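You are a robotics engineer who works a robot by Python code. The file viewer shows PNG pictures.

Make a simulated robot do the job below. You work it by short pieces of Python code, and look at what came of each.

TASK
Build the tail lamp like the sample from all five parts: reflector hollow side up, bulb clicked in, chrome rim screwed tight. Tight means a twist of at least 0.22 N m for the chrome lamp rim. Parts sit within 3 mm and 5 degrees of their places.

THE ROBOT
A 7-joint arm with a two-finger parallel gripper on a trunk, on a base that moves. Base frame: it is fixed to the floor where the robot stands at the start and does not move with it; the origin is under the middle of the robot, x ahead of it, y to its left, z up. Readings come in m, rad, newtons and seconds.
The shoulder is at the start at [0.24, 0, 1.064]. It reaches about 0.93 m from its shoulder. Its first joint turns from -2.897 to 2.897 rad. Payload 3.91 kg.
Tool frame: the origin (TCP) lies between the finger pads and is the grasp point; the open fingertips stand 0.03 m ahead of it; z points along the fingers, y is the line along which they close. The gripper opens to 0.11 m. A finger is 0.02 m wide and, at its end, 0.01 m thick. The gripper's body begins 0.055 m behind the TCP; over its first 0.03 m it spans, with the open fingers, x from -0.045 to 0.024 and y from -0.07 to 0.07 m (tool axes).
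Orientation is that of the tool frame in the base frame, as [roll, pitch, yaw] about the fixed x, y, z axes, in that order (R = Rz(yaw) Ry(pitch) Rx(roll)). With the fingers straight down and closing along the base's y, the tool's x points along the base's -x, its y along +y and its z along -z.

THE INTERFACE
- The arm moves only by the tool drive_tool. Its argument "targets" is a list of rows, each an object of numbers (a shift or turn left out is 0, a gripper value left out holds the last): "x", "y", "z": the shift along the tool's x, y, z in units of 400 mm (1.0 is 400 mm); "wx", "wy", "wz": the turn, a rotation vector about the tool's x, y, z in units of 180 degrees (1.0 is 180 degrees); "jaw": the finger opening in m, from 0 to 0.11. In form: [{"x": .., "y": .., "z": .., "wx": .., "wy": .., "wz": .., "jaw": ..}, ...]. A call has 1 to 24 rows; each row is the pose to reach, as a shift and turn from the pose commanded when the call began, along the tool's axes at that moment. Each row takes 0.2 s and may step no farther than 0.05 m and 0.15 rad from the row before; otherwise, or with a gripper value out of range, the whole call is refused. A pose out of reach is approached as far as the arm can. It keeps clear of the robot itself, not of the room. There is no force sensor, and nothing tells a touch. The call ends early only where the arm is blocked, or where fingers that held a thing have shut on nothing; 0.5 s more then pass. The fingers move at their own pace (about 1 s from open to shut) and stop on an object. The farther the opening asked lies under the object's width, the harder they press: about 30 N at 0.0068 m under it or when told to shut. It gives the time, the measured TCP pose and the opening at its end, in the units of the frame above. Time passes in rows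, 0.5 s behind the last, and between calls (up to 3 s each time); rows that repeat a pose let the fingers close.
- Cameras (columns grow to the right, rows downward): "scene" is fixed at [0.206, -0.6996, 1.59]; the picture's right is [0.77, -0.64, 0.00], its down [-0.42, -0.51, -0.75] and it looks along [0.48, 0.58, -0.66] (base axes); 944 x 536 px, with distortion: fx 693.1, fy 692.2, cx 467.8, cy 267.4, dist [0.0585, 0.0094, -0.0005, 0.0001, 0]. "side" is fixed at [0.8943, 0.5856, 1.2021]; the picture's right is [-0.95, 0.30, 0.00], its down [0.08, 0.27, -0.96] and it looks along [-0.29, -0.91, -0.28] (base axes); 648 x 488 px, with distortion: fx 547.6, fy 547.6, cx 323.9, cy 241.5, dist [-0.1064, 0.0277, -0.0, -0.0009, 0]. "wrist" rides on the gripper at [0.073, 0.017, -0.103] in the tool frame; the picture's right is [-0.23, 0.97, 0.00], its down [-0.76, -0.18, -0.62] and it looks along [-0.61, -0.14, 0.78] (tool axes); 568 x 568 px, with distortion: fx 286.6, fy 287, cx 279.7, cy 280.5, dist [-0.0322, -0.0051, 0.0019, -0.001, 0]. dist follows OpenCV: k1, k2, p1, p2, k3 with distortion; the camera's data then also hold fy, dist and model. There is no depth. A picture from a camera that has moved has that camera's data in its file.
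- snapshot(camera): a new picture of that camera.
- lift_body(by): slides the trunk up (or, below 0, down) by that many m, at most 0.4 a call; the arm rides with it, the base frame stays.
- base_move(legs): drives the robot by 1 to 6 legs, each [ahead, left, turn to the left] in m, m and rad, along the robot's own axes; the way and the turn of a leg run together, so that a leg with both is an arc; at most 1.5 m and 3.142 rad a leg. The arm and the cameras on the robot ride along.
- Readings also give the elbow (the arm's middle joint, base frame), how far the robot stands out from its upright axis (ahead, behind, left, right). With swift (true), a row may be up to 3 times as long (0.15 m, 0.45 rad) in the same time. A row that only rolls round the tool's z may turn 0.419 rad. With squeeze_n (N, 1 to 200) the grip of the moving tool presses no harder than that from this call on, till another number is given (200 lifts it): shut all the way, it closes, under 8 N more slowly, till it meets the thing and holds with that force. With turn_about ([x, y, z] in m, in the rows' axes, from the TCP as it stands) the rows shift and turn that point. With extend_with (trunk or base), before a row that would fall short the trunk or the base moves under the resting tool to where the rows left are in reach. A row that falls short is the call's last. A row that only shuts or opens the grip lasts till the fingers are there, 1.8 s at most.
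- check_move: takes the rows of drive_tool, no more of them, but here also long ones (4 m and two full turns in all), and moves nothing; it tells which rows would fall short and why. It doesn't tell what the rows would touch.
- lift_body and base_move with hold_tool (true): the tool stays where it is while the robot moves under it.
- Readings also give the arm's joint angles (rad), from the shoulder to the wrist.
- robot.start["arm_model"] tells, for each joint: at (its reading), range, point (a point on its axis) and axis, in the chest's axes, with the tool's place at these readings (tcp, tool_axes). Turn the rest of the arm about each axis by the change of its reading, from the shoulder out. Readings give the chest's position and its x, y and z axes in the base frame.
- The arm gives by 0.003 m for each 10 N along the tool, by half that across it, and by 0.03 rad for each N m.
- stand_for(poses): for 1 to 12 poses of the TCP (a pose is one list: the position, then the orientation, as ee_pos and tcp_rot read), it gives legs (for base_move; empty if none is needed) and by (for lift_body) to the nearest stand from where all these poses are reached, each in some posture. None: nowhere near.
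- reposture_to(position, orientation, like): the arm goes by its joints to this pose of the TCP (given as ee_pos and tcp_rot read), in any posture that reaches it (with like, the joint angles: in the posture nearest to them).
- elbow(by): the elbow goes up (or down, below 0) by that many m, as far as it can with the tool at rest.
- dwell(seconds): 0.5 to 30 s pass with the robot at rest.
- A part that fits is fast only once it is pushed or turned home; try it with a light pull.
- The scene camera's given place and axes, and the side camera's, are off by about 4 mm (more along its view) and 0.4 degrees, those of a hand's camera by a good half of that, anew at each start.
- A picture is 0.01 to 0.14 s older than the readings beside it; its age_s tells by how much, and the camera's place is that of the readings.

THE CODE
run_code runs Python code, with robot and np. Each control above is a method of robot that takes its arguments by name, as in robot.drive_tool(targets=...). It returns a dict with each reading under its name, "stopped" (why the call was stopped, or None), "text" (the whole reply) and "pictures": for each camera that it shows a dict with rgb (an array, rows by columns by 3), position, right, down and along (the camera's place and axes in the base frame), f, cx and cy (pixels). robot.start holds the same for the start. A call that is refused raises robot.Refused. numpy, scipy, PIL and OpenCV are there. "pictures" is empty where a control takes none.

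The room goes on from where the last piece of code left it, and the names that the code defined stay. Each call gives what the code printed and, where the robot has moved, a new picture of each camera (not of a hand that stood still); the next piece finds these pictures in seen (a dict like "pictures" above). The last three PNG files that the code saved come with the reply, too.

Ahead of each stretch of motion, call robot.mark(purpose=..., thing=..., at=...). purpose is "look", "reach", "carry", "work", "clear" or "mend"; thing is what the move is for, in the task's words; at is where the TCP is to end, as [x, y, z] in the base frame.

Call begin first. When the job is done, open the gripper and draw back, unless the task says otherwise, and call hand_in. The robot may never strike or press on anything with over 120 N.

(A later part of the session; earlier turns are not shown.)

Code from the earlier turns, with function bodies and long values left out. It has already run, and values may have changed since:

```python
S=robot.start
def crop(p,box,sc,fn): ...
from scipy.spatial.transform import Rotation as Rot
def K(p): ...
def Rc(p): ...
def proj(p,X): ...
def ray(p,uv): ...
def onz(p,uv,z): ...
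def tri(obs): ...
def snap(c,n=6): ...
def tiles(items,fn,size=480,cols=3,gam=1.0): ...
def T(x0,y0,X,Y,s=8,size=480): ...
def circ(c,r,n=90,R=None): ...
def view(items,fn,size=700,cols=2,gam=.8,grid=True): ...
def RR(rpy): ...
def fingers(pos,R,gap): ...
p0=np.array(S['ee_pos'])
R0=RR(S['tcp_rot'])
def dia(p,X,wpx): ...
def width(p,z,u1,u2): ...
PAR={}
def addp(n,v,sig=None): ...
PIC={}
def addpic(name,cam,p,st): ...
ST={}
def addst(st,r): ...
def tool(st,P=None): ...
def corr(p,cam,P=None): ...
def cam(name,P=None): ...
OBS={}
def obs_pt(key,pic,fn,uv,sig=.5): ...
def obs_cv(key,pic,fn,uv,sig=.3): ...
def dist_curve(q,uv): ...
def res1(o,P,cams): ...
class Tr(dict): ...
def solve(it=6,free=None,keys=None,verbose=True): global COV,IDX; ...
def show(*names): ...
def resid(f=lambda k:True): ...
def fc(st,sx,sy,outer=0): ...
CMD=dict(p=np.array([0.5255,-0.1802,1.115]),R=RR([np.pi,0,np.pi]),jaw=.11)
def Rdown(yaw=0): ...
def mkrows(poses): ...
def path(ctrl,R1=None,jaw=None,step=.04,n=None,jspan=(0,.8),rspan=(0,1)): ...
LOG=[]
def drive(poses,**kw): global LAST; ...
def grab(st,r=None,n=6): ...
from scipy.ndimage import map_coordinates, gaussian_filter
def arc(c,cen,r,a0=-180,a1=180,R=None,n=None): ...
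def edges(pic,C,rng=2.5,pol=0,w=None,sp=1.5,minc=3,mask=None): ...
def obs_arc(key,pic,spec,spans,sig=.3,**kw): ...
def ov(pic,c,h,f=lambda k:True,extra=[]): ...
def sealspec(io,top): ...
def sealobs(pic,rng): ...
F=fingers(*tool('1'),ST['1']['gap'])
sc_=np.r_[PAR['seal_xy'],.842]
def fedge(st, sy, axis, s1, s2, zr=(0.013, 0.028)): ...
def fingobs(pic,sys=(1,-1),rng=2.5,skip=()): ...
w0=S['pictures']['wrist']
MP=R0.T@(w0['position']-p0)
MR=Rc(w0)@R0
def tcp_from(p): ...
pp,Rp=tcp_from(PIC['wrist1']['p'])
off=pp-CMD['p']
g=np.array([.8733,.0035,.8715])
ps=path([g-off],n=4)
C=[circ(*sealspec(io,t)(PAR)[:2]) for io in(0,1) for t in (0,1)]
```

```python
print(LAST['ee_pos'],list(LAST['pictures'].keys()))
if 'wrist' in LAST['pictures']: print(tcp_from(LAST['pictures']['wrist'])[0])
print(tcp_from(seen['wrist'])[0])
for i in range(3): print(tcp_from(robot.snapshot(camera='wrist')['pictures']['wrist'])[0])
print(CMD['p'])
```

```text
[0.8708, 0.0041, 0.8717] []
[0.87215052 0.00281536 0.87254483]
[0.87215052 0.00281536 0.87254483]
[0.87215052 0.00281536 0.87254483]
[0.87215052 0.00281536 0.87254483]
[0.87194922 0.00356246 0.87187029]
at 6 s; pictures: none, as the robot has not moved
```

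```python
MP=np.array([.073,.017,-.103])
addp('dMP',np.zeros(3),.0003); addp('c0',np.zeros(3),.0007)
def cam(name,P=None):
    P=P or PAR; e=PIC[name]; p=e['p']
    if e['cam']=='wrist':
        t,R=tool(e['st'],P); p=dict(p); p['position']=t+R@MP; p['right'],p['down'],p['along']=MR@R.T
    return corr(p,e['cam'],P)
_res1=res1
def res1(o,P,cams):
    if o[0]=='lin': return np.atleast_1d(o[2](P))
    return _res1(o,P,cams)
def obs_lin(key,fn): OBS[key]=('lin',None,fn,None,1.0)
def setst(st,r,cp,cR,free=True):
    pw,Rw=tcp_from(PIC['wrist'+st]['p']); Rr=RR(r['tcp_rot'])
    Rm=Rot.from_matrix([Rw,Rr]).mean().as_matrix(); pr=np.array(r['ee_pos'])
    ST[st]=dict(p=np.array(cp),R=Rm,gap=r['finger_gap'],cR=cR)
    addp('st_'+st,np.r_[0,0,0,(pr+pw)/2-cp],np.array([.0008]*3+[.01]*3))
    obs_lin('rd'+st,lambda P:(tool(st,P)[0]-pr)/.0006)
    obs_lin('rw'+st,lambda P:(tool(st,P)[0]+Rm@P['dMP']-pw)/.0006)
    if free: obs_lin('rc'+st,lambda P:(P['st_'+st][3:]-P['c0'])/.0005)
    print(st,'rd-cmd',np.round((pr-cp)*1e3,1),'cam-cmd',np.round((pw-cp)*1e3,1),'rot',np.round(Rot.from_matrix(Rr@cR.T).as_rotvec()*1e3,1),np.round(Rot.from_matrix(Rw@cR.T).as_rotvec()*1e3,1))
def grab(st,free=True,n=6):
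    for c in ['scene','side','wrist']: addpic(c+st,c,snap(c,n),st)
    setst(st,LAST,CMD['p'].copy(),CMD['R'].copy(),free)
setst('0',S,p0,Rdown()); setst('1',LOG[0][2],LOG[0][0],LOG[0][1]); setst('2',LOG[1][2],LOG[1][0],LOG[1][1])
# seal in hand (state 2, still on the table)
addp('seal2_xy',PAR['seal_xy'])
def ringobs(key,pic,spec,rng,sp=None):
    sp=sp or {}
    for nm_,io,t,pol,df in [('OB',0,0,1,[(-75,75)]),('OT',0,1,1,[(100,260)]),('IT',1,1,-1,[(-60,60)]),('IB',1,0,-1,[(120,240)])]:
        s=sp.get(nm_,df)
        if s: obs_arc(key+nm_,pic,spec(io,t),s,pol=pol,rng=rng)
s2=lambda io,top:(lambda P:(np.r_[P['seal2_xy'],P['tz'][0]+top*P['seal'][2]],P['seal'][io],None))
for rng in(3,1.5):
    ringobs('seal2','wrist2',s2,rng,dict(OB=[(-65,60)],OT=[(125,250)],IT=[]))
    ringobs('seal2','side2',s2,1.5,dict(OB=[(-75,-30),(30,75)],OT=[(100,145),(215,260)],IT=[(-60,-35),(35,60)],IB=[(120,145),(215,240)]))
    fingobs('wrist2',skip=[(1,0,-1,1),(-1,0,1,1),(1,2,-1,-1),(-1,2,-1,1)]); fingobs('side2',(1,),1.5,skip=[(1,2,1,1),(1,2,-1,-1)])
    solve(2)
# housing
addp('h_xy',PAR['pt_neck'][:2]); addp('neck',[.025,.018,PAR['pt_neck'][2]]); addp('flange',[.031,PAR['pt_neck'][2]-.012,PAR['pt_neck'][2]-.015])
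show('tz','seal_xy','seal2_xy','seal','cam_scene','cam_side','cam_wrist','fing','c0','st_0','st_1','st_2',*[k for k in PAR if k[:3]=='pt_'])
H=np.r_[PAR['h_xy'],PAR['neck'][2]]
C=[circ(H,.025),circ(H,.018),circ(H-[0,0,.012],.031),circ(H-[0,0,.012],.025),circ(H+[0,0,.004],.0095)]
view([(cam(k),H-[0,0,.005],28,C) for k in['scene0','side0','wrist0']],'a.png',gam=.7)
```

```text
0 rd-cmd [0. 0. 0.] cam-cmd [-0.2  0.9 -0.3] rot [-0.6 -0.   1.6] [-0.6 -0.   1.6]
1 rd-cmd [ 1.2 -0.2 -1.3] cam-cmd [ 1.2  0.8 -0.7] rot [-0.6 -0.   1.6] [-0.4 -0.5  1.8]
2 rd-cmd [-1.1  0.5 -0.2] cam-cmd [0.  0.1 0.4] rot [-0.6 -0.   1.6] [0.2 0.6 2.1]
tz [841.03] +- [0.63]
seal_xy [872.88   4.18] +- [0.34 0.32]
seal2_xy [872.58   3.6 ] +- [0.33 0.32]
seal [29.85 25.5   6.96] +- [0.08 0.08 0.15]
cam_scene [ 5.22 -6.04  0.48  3.87  0.08 -3.59] +- [1.03 1.09 1.78 1.13 1.13 2.35]
cam_side [-0.88 -2.96  3.37  0.66 -1.66  2.45] +- [2.22 1.75 1.62 1.4  1.77 1.16]
cam_wrist [-5.01  1.85  1.31 -1.54  0.06  0.3 ] +- [1.72 1.61 0.84 0.27 0.4  0.51]
fing [-0.09  0.72  0.03] +- [0.11 0.15 0.49]
c0 [ 0.05  0.24 -0.26] +- [0.37 0.36 0.36]
st_0 [-0.1  -0.5   0.13  0.03  0.38 -0.12] +- [0.77 0.77 0.76 0.36 0.37 0.36]
st_1 [ 0.38  0.14 -0.36  0.92  0.44 -0.35] +- [0.78 0.79 0.79 0.32 0.32 0.32]
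st_2 [-0.21  0.02  0.   -0.54  0.03 -0.44] +- [0.79 0.79 0.8  0.32 0.32 0.32]
pt_neck [ 734.31 -348.63  899.95] +- [0.68 0.69 0.98]
pt_sock [ 734.54 -348.53  904.33] +- [0.68 0.69 0.97]
pt_refl [ 620.53 -258.6   861.84] +- [0.58 0.6  0.92]
pt_bulb [ 675.83 -489.22  875.03] +- [0.77 0.94 1.17]
pt_rimtop [632.54  27.43 852.54] +- [0.55 0.61 0.74]
pt_lensbase [623.52 -78.68 841.14] +- [0.59 0.74 0.79]
pt_seal [872.88   4.3  844.19] +- [0.5  0.69 0.77]
pt_tabcorner [552.94  99.75 836.88] +- [0.99 1.15 1.24]
at 6 s; pictures: a.png
```

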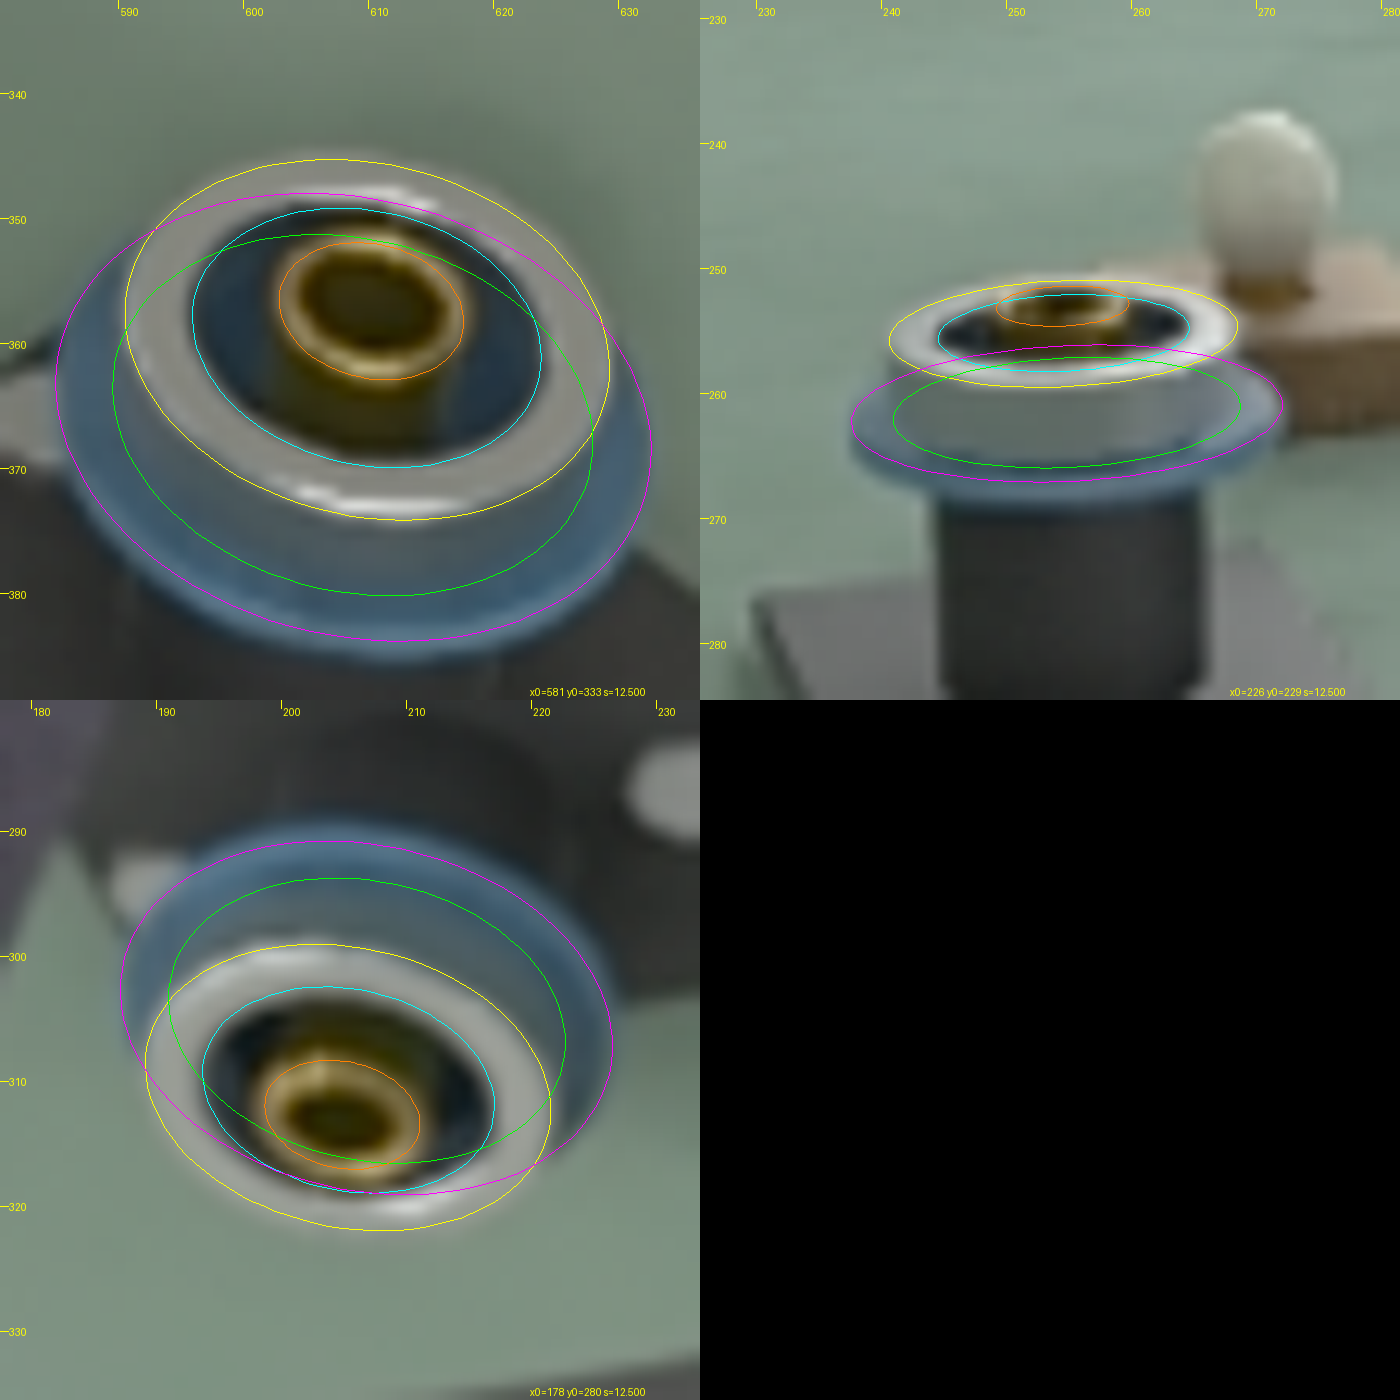

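```python
for k in [k for k in OBS if 'tabcorner' in k]: OBS.pop(k)
tgt=np.array([.7332,-.3488,.944])
robot.mark(purpose="carry",thing="black seal ring",at=[.7332,-.3488,.919])
r=drive(path([CMD['p']+[0,0,.12],tgt+[0,0,.07],tgt],step=.042))
grab('3')
view([(cam('wrist3'),(290,220),90,C),(cam('side3'),H,28,C),(cam('scene3'),H,40,C)],'a.png',gam=.7)
```

```text
t 9.8 pos [0.7325, -0.3477, 0.9431] err mm [-0.7  1.1 -0.9] mrad [ 1.6  1.  -0.4] gap 0.0588 q [-0.061, 1.716, 1.532, 1.337, 1.438, 1.642, 1.859] chest [0.141, -0.0003, 1.0644]  
3 rd-cmd [-0.7  1.1 -0.9] cam-cmd [-1.   2.1 -1.4] rot [ 1.6  1.  -0.4] [2.  0.8 1.3]
at 10 s; pictures: scene, wrist, side, a.png
```

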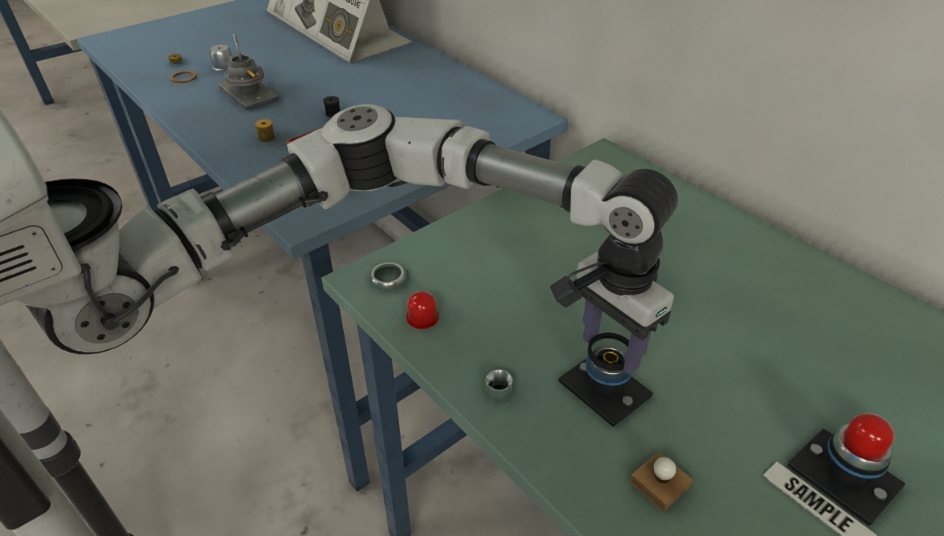

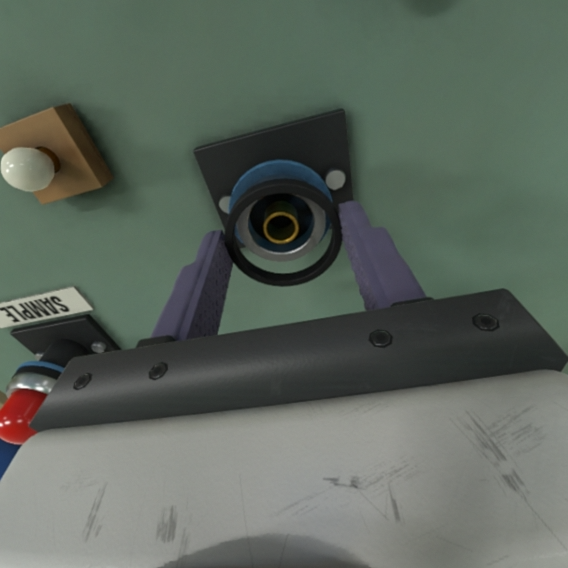

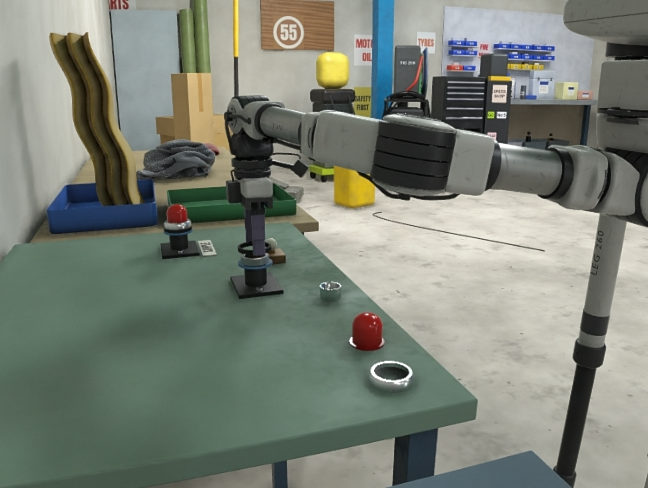

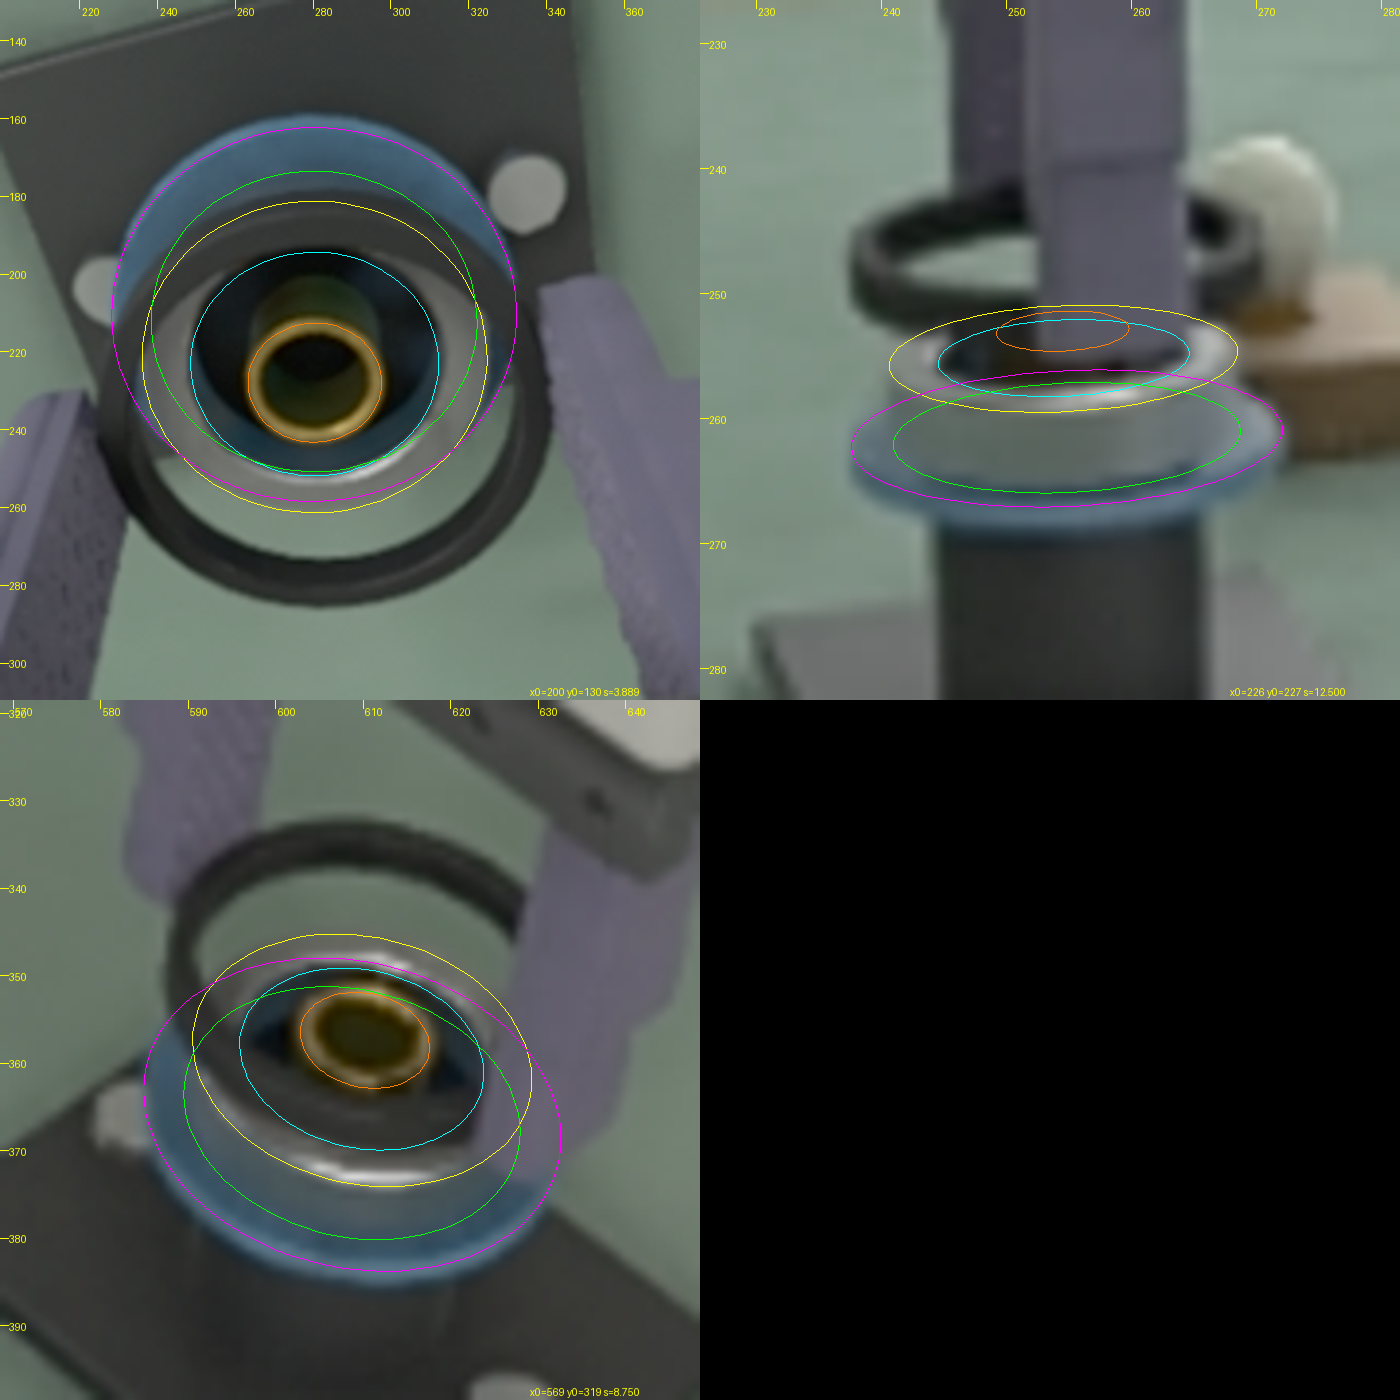

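```python
addp('sock',[.0095,.0075,.9043])
hs=lambda n,i,j:(lambda P:(np.r_[P['h_xy'],P[n][j]],P[n][i],None))
addp('seal3',np.r_[tool('3')[0]+[.001,0,-.0305],0,0],np.array([1,1,1,.01,.05]))
def held(n,rf,hf):
    def f(P):
        R=Rot.from_rotvec([P[n][3],P[n][4],0]).as_matrix()
        return P[n][:3]+R[:,2]*hf(P),rf(P),R
    return f
s3=lambda io,top:held('seal3',lambda P:P['seal'][io],lambda P:top*P['seal'][2])
for k in [k for k in OBS if k.startswith('pt_neck') or k.startswith('pt_sock') or k.startswith('pt_seal')]: OBS.pop(k)
for rng in (2,1.3):
    for pic in ['scene0','wrist0']:
        obs_arc('neckI',pic,hs('neck',1,2),[(-180,180)],pol=1,rng=1.3)
        obs_arc('neckO',pic,hs('neck',0,2),[(-180,180)],w=[-1,0,0],rng=1.3)
        obs_arc('flB',pic,hs('flange',0,2),[(-60,60)],w=[0,0,-1],rng=1.5)
    obs_arc('neckO','side0',hs('neck',0,2),[(-140,100)],pol=-1,rng=1.2)
    obs_arc('neckI','side0',hs('neck',1,2),[(-120,120)],pol=1,rng=1.2)
    obs_arc('flB','side0',hs('flange',0,2),[(-85,85)],rng=1.2)
    obs_arc('sockI','scene0',hs('sock',1,2),[(-180,180)],pol=1,rng=1.2,sig=.5)
    obs_arc('sockO','scene0',hs('sock',0,2),[(-180,180)],pol=-1,rng=1.2,sig=.5)
    obs_arc('neckI','wrist3',hs('neck',1,2),[(35,95),(-95,-35)],pol=1,rng=rng)
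    obs_arc('neckO','wrist3',hs('neck',0,2),[(130,235)],w=[0,1,0],rng=rng)
    obs_arc('flB','wrist3',hs('flange',0,2),[(-50,50)],w=[0,0,-1],rng=rng)
    obs_arc('sockI','wrist3',hs('sock',1,2),[(-180,180)],w=[1,0,0],rng=rng)
    obs_arc('sockO','wrist3',hs('sock',0,2),[(-180,180)],w=[-1,0,0],rng=rng)
    ringobs('seal3','wrist3',s3,rng+.5,dict(OB=[(-60,-20),(20,60)],OT=[(125,250)],IT=[(-65,-30),(30,65)],IB=[(115,245)]))
    ringobs('seal3','side3',s3,1.3,dict(OB=[(-90,-50)],OT=[(215,265)],IT=[(-60,-10)],IB=[(200,240)]))
    ringobs('seal3','scene3',s3,1.3,dict(OB=[],OT=[(135,235)],IT=[],IB=[(135,245)]))
    fingobs('wrist3',skip=[(1,0,-1,1),(-1,0,1,1),(1,2,-1,-1),(-1,2,-1,1),(1,1,1,1)])
    solve(3)
show('tz','h_xy','neck','flange','sock','seal','seal3','cam_scene','cam_side','cam_wrist','c0','st_2','st_3','pt_refl','pt_bulb'); resid(lambda k:k[:4] in('neck','sock','flB@') or k[:5]=='seal3')
view([ov('wrist3',(290,220),90),ov('side3',H,28),ov('scene3',H,40),ov('scene0',H,30)],'a.png',gam=.7)
```

```text
tz [841.23] +- [0.6]
h_xy [ 733.68 -348.74] +- [0.38 0.35]
neck [ 25.18  18.48 901.43] +- [0.1  0.08 0.68]
flange [ 30.8  887.95 885.66] +- [   0.16 1000.      0.68]
sock [  9.69   7.74 905.65] +- [0.07 0.07 0.7 ]
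seal [29.93 25.55  6.8 ] +- [0.06 0.06 0.12]
seal3 [ 734.13 -347.51  912.55    2.94   -4.38] +- [0.38 0.35 0.68 3.64 6.41]
cam_scene [ 5.61 -5.83  0.47  3.56  0.48 -3.33] +- [0.94 0.99 1.3  1.   1.04 1.51]
cam_side [ 2.21 -2.29  4.78  0.56  0.39  1.8 ] +- [1.66 1.38 1.55 1.2  1.46 1.09]
cam_wrist [-4.82  1.11  1.09 -1.45  0.21 -0.12] +- [1.43 1.33 0.8  0.22 0.38 0.47]
c0 [-0.16  0.41 -0.38] +- [0.33 0.33 0.33]
st_2 [-0.21 -0.01  0.   -0.63  0.04 -0.45] +- [0.79 0.79 0.8  0.31 0.31 0.31]
st_3 [ 0.02  0.04 -0.   -0.3   1.25 -1.05] +- [0.79 0.79 0.8  0.33 0.34 0.34]
pt_refl [ 620.01 -258.85  862.48] +- [0.49 0.48 0.81]
pt_bulb [ 675.04 -489.35  876.08] +- [0.6  0.62 0.93]
  neckI@scene0 52 mean 0.10 rms 0.17
  neckO@scene0 71 mean -0.01 rms 0.15
  flB@scene0 31 mean -0.00 rms 0.12
  neckI@wrist0 42 mean 0.25 rms 0.33
  neckO@wrist0 52 mean -0.05 rms 0.28
  flB@wrist0 25 mean -0.08 rms 0.13
  neckO@side0 25 mean -0.02 rms 0.23
  neckI@side0 18 mean 0.28 rms 0.31
  flB@side0 22 mean -0.01 rms 0.12
  sockI@scene0 22 mean 0.21 rms 0.24
  sockO@scene0 27 mean -0.24 rms 0.26
  neckI@wrist3 42 mean -0.20 rms 0.39
  neckO@wrist3 48 mean 0.02 rms 0.25
  flB@wrist3 64 mean 0.03 rms 0.14
  sockI@wrist3 55 mean -0.04 rms 0.21
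  sockO@wrist3 70 mean 0.03 rms 0.15
  seal3OB@wrist3 51 mean -0.08 rms 0.24
  seal3OT@wrist3 74 mean 0.12 rms 0.14
  seal3IT@wrist3 36 mean 0.08 rms 0.32
  seal3IB@wrist3 65 mean -0.19 rms 0.21
  seal3OB@side3 3 mean -0.06 rms 0.17
  seal3OT@side3 5 mean 0.09 rms 0.11
  seal3IT@side3 6 mean -0.13 rms 0.25
  seal3IB@side3 5 mean -0.05 rms 0.16
  seal3OT@scene3 24 mean 0.00 rms 0.10
  seal3IB@scene3 23 mean -0.12 rms 0.15
at 10 s; pictures: a.png
```

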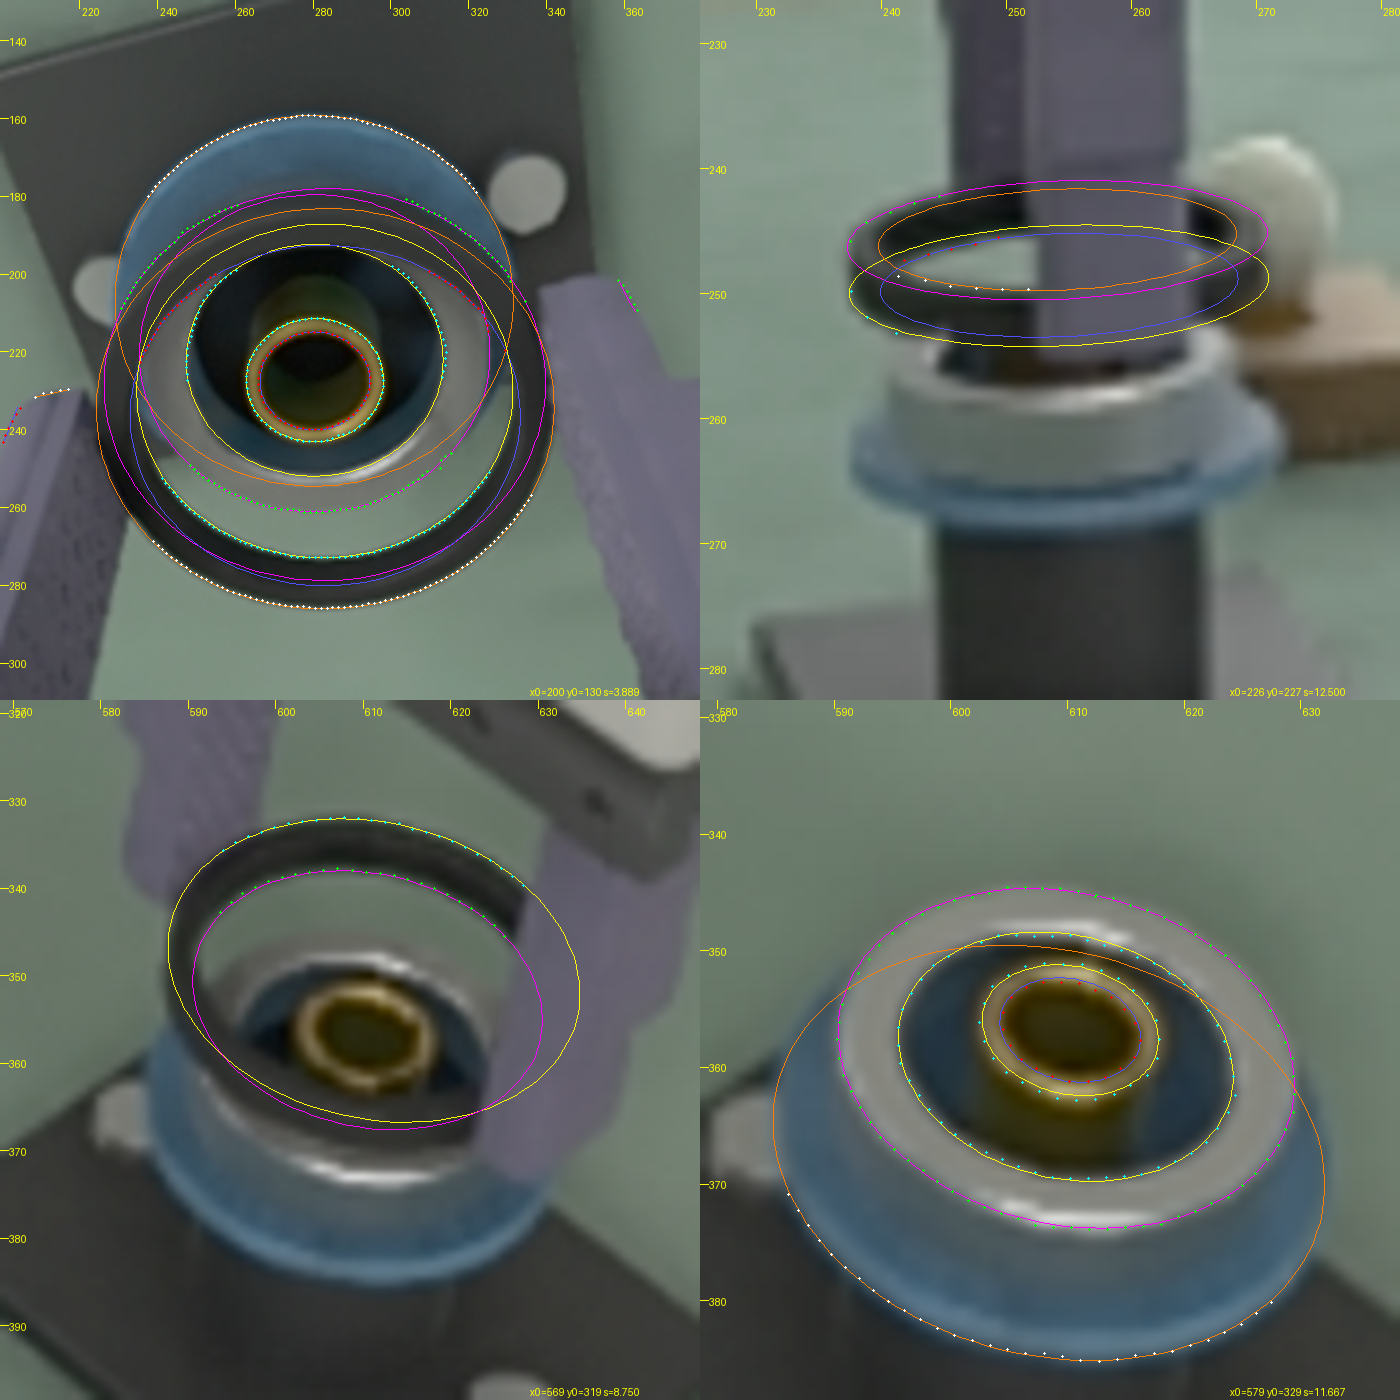

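```python
d=np.r_[PAR['h_xy']-PAR['seal3'][:2],-.0098]
r=drive(path([CMD['p']+d],n=3))
grab('4')
addp('seal4',PAR['seal3']+np.r_[d,0,0],np.array([1,1,1,.01,.02]))
s4=lambda io,top:held('seal4',lambda P:P['seal'][io],lambda P:top*P['seal'][2])
for rng in(2.5,1.3):
    obs_arc('neckI','wrist4',hs('neck',1,2),[(-95,95)],pol=1,rng=rng)
    obs_arc('flB','wrist4',hs('flange',0,2),[(-45,45)],w=[0,0,-1],rng=rng)
    obs_arc('sockI','wrist4',hs('sock',1,2),[(-180,180)],w=[1,0,0],rng=rng)
    obs_arc('sockO','wrist4',hs('sock',0,2),[(-180,180)],w=[-1,0,0],rng=rng)
    ringobs('seal4','wrist4',s4,rng+.5,dict(OB=[(-50,50)],OT=[(125,250)],IT=[(-65,65)],IB=[(140,220)]))
    ringobs('seal4','side4',s4,1.3,dict(OB=[(-90,0)],OT=[(215,265)],IT=[],IB=[]))
    ringobs('seal4','scene4',s4,1.3,dict(OB=[(-60,30)],OT=[(135,235)],IT=[],IB=[(135,245)]))
    solve(2,free=['seal4','st_4'],keys=lambda k:k[-1]=='4')
solve(2)
show('h_xy','neck','seal4','st_3','st_4'); print((PAR['seal4'][:3]-np.r_[PAR['h_xy'],PAR['neck'][2]])*1e3)
view([ov('wrist4',(290,220),90),ov('side4',H,28),ov('scene4',H,40),(cam('wrist4'),(290,220),90)],'a.png',gam=.7)
```

```text
t 10.8 pos [0.7323, -0.3484, 0.9325] err mm [-0.4  1.6 -1.7] mrad [-0.6 -0.   1.6] gap 0.0588 q [-0.059, 1.703, 1.541, 1.339, 1.447, 1.63, 1.857] chest [0.141, -0.0003, 1.0644]  
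4 rd-cmd [-0.4  1.6 -1.7] cam-cmd [-0.9  2.6 -1.1] rot [-0.6 -0.   1.6] [0.1 0.9 2.5]
h_xy [ 733.39 -348.54] +- [0.32 0.29]
neck [ 25.15  18.54 901.14] +- [0.09 0.07 0.64]
seal4 [ 733.9  -348.82  903.65    1.67    0.37] +- [0.32 0.29 0.65 3.82 4.42]
st_3 [ 0.03  0.01 -0.   -0.59  1.43 -1.38] +- [0.79 0.79 0.8  0.28 0.28 0.31]
st_4 [-0.03 -0.01 -0.   -0.06  1.21 -0.35] +- [0.79 0.79 0.8  0.28 0.29 0.32]
[ 0.51378498 -0.28242062  2.51135886]
at 11 s; pictures: scene, wrist, side, a.png
```

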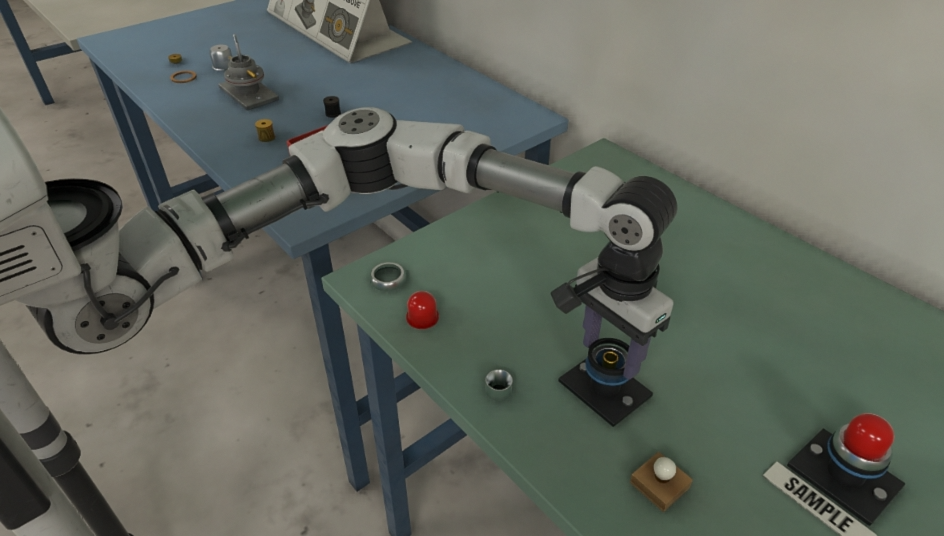

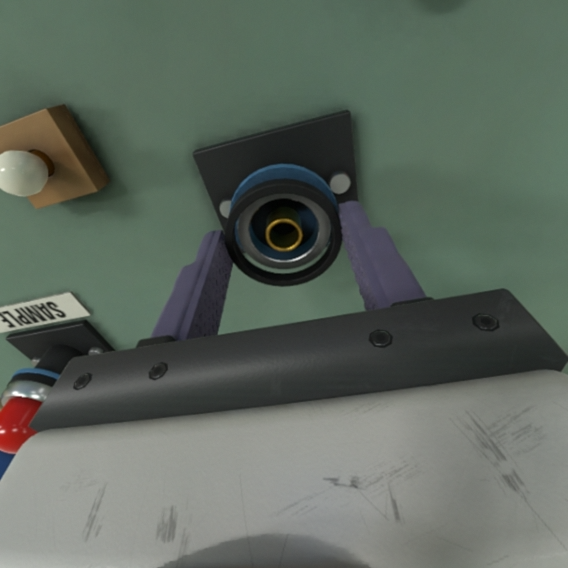

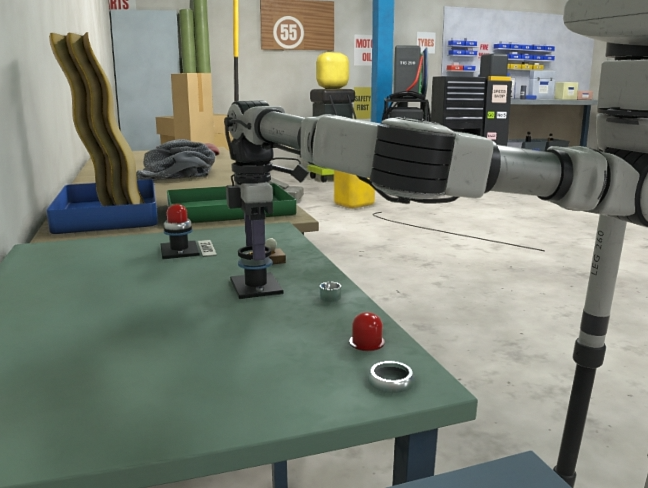

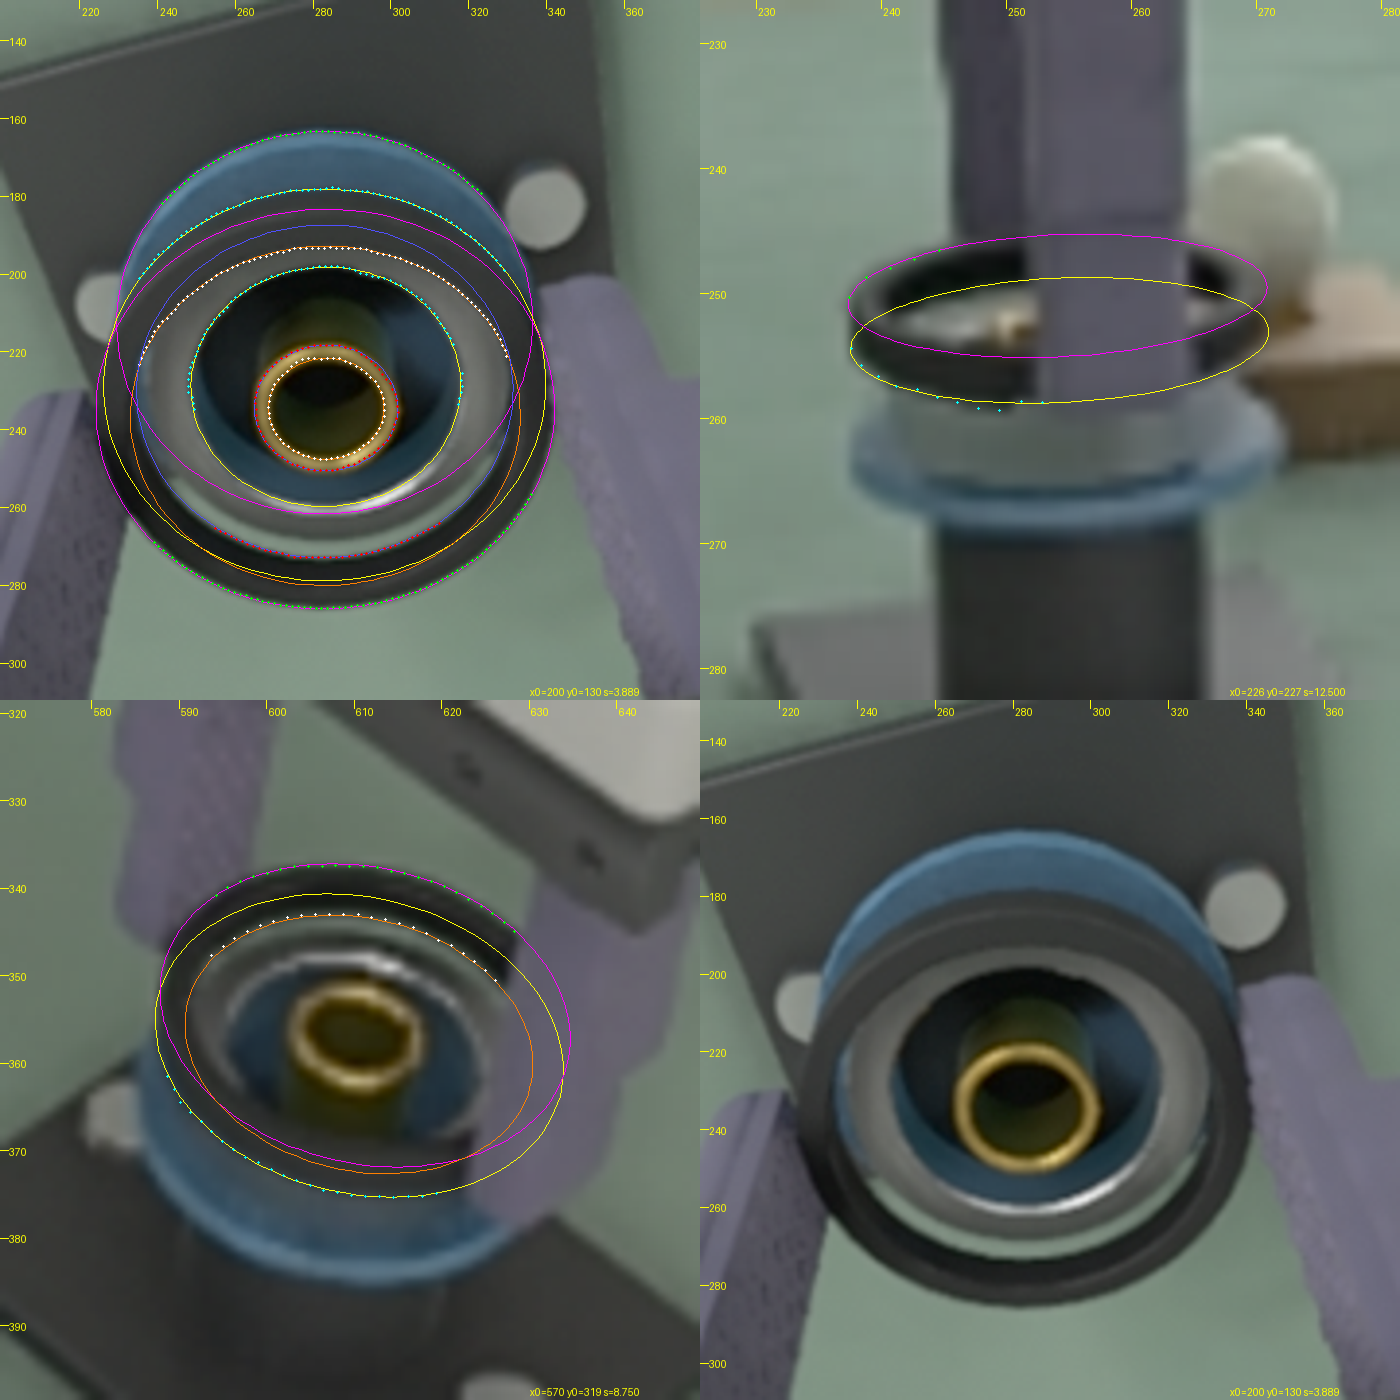

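```python
d=np.r_[PAR['h_xy']-PAR['seal4'][:2],0]
b=CMD['p']+d
ps=[(b+[0,0,-z],CMD['R'],None) for z in(.001,.0025,.0045,.007,.010,.0128,.0143)]
r=drive(ps)
grab('5',free=False)
Z=PAR['seal4'][2]-.0143
Cs=[circ(np.r_[PAR['h_xy'],Z+t*.0068],PAR['seal'][io]) for io in(0,1) for t in(0,1)]
view([(cam('wrist5'),(290,220),90),(cam('side5'),H,28,Cs),(cam('scene5'),H,40,Cs),(cam('wrist5'),(290,220),90,Cs)],'a.png',gam=.7)
```

```text
t 12.4 pos [0.7325, -0.3488, 0.9198] err mm [ 0.3  0.9 -0.1] mrad [-0.6 -0.   1.6] gap 0.0588 q [-0.063, 1.686, 1.555, 1.349, 1.461, 1.611, 1.852] chest [0.1409, -0.0003, 1.0644]  
5 rd-cmd [ 0.3  0.9 -0.1] cam-cmd [-0.3  2.5  0.4] rot [-0.6 -0.   1.6] [0.5 0.5 2.2]
at 12 s; pictures: scene, wrist, side, a.png
```

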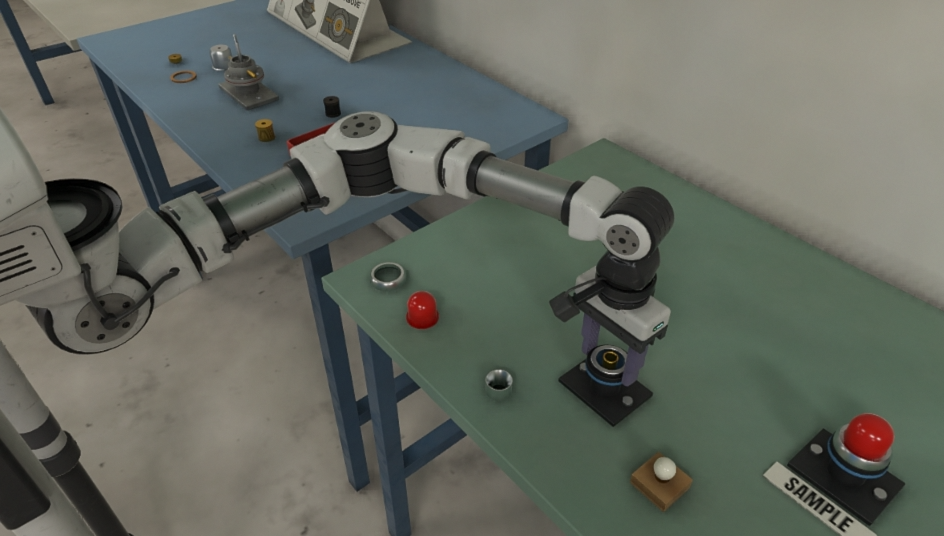

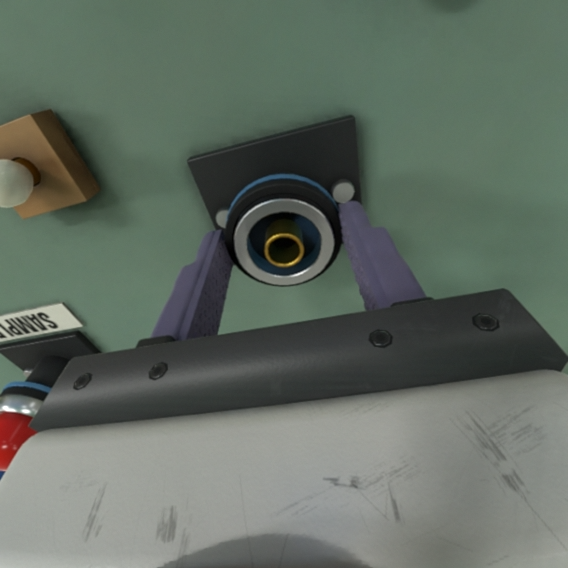

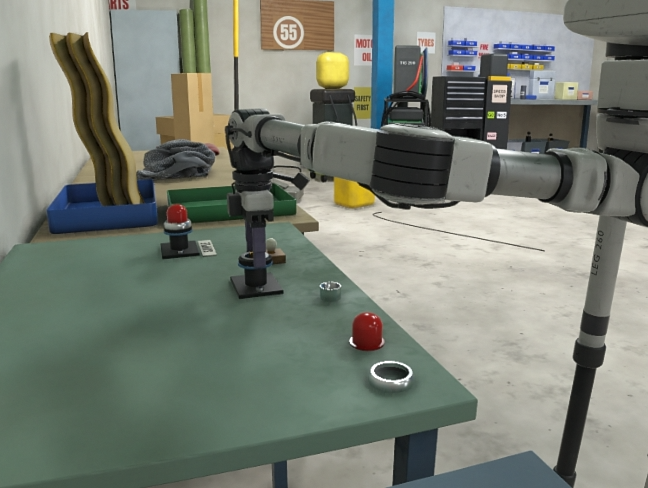

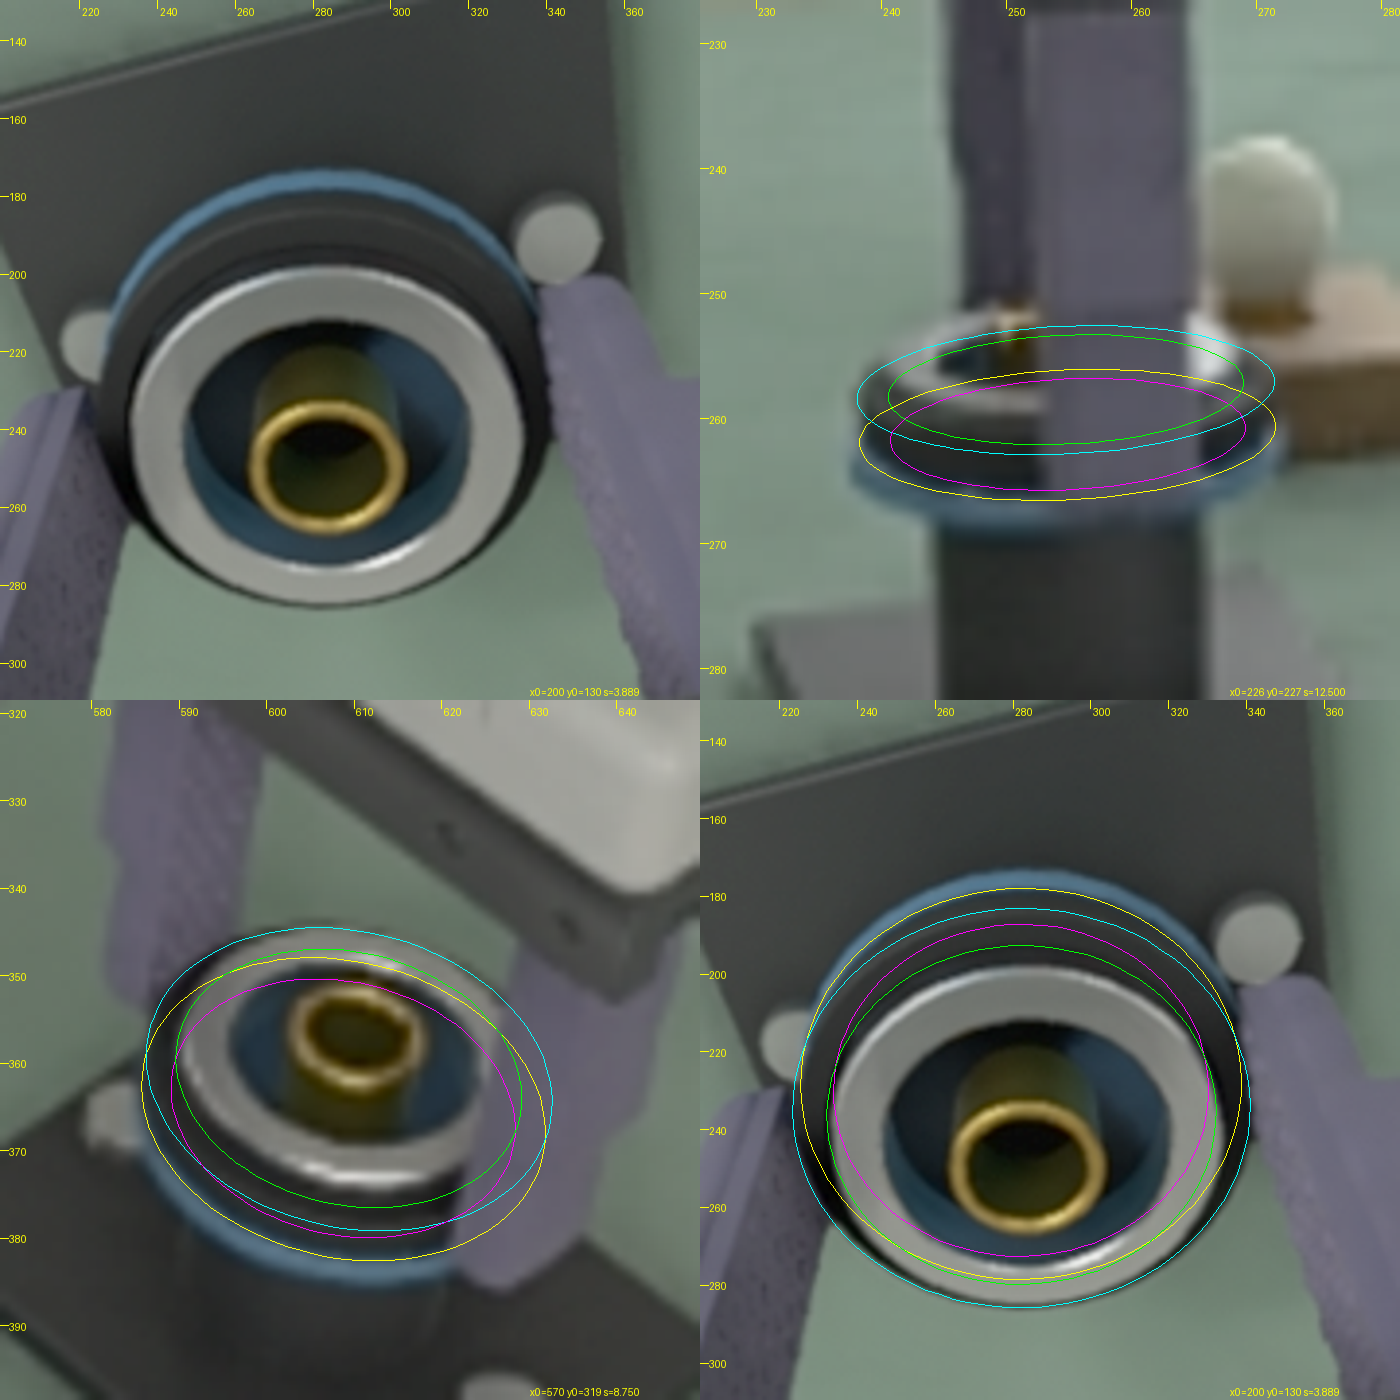

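```python
def houseobs(pic,rng,which='IOFio',spans={}):
    f=lambda k,d:spans.get(k,d)
    if 'I' in which: obs_arc('neckI',pic,hs('neck',1,2),f('I',[(-95,95)]),pol=1,rng=rng)
    if 'O' in which: obs_arc('neckO',pic,hs('neck',0,2),f('O',[(80,280)]),pol=-1,rng=rng)
    if 'F' in which: obs_arc('flB',pic,hs('flange',0,2),f('F',[(-40,40)]),w=[0,0,-1],rng=rng)
    if 'i' in which: obs_arc('sockI',pic,hs('sock',1,2),f('i',[(-180,180)]),w=[1,0,0],rng=rng)
    if 'o' in which: obs_arc('sockO',pic,hs('sock',0,2),f('o',[(-180,180)]),w=[-1,0,0],rng=rng)
for rng in(2.5,1.3):
    houseobs('wrist5',rng); solve(2,free=['st_5'],keys=lambda k:k[-1]=='5')
robot.mark(purpose="clear",thing="black seal ring",at=(CMD['p']+[0,0,.03]).tolist())
r=drive([(CMD['p'],CMD['R'],.072)]+[(CMD['p']+[0,0,z],CMD['R'],None) for z in(.006,.018,.028)])
tgt=np.r_[PAR['pt_refl'][:2],.905]
robot.mark(purpose="reach",thing="reflector",at=[tgt[0],tgt[1],.885])
r=drive(path([CMD['p']+[-.03,.025,.03],tgt+[0,0,.06],tgt],jaw=.058,step=.04,jspan=(.3,1)))
grab('6')
solve(2)
show('h_xy','neck','sock','flange','st_5','pt_refl')
hx=PAR['h_xy']
Cs=[circ(np.r_[hx,z],r_) for z,r_ in[(.889,.0183),(.886,.0183),(.889,.0095),(.892,.0075),(.889,.0075)]]
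c=PAR['pt_refl']
Cr=[circ(c,.0178),circ(np.r_[c[:2],.841],.0178),circ(np.r_[c[:2],.843],.0105)]
view([(cam('wrist5'),(285,240),50,Cs),(cam('wrist6'),(285,225),60),(cam('wrist6'),(285,225),60,Cr),(cam('side0'),c-[0,0,.01],20,Cr)],'a.png',gam=.55)
```

```text
t 14.1 pos [0.7322, -0.3486, 0.9484] err mm [-0.   1.1  0.5] mrad [-0.6 -0.   1.6] gap 0.0717 q [-0.058, 1.724, 1.527, 1.333, 1.431, 1.649, 1.857] chest [0.141, -0.0003, 1.0644]  
t 15.8 pos [0.6205, -0.2581, 0.9053] err mm [0.7 0.5 0.3] mrad [-3.6 -4.   0.6] gap 0.058 q [-0.386, 1.674, 1.518, 1.955, 1.457, 1.58, 1.567] chest [0.1403, -0.0003, 1.0629]  
6 rd-cmd [0.7 0.5 0.3] cam-cmd [-0.1  1.2 -0.6] rot [-3.6 -4.   0.6] [-0.5 -4.5  0.5]
h_xy [ 733.52 -348.5 ] +- [0.29 0.25]
neck [ 25.1   18.58 901.08] +- [0.08 0.06 0.62]
sock [  9.66   7.77 905.11] +- [0.04 0.04 0.63]
flange [ 30.87 887.95 885.43] +- [   0.13 1000.      0.64]
st_5 [-0.07 -0.    0.   -0.1   1.17  0.25] +- [0.79 0.79 0.8  0.25 0.25 0.29]
pt_refl [ 619.88 -258.59  862.27] +- [0.45 0.44 0.78]
at 16 s; pictures: scene, wrist, side, a.png
```

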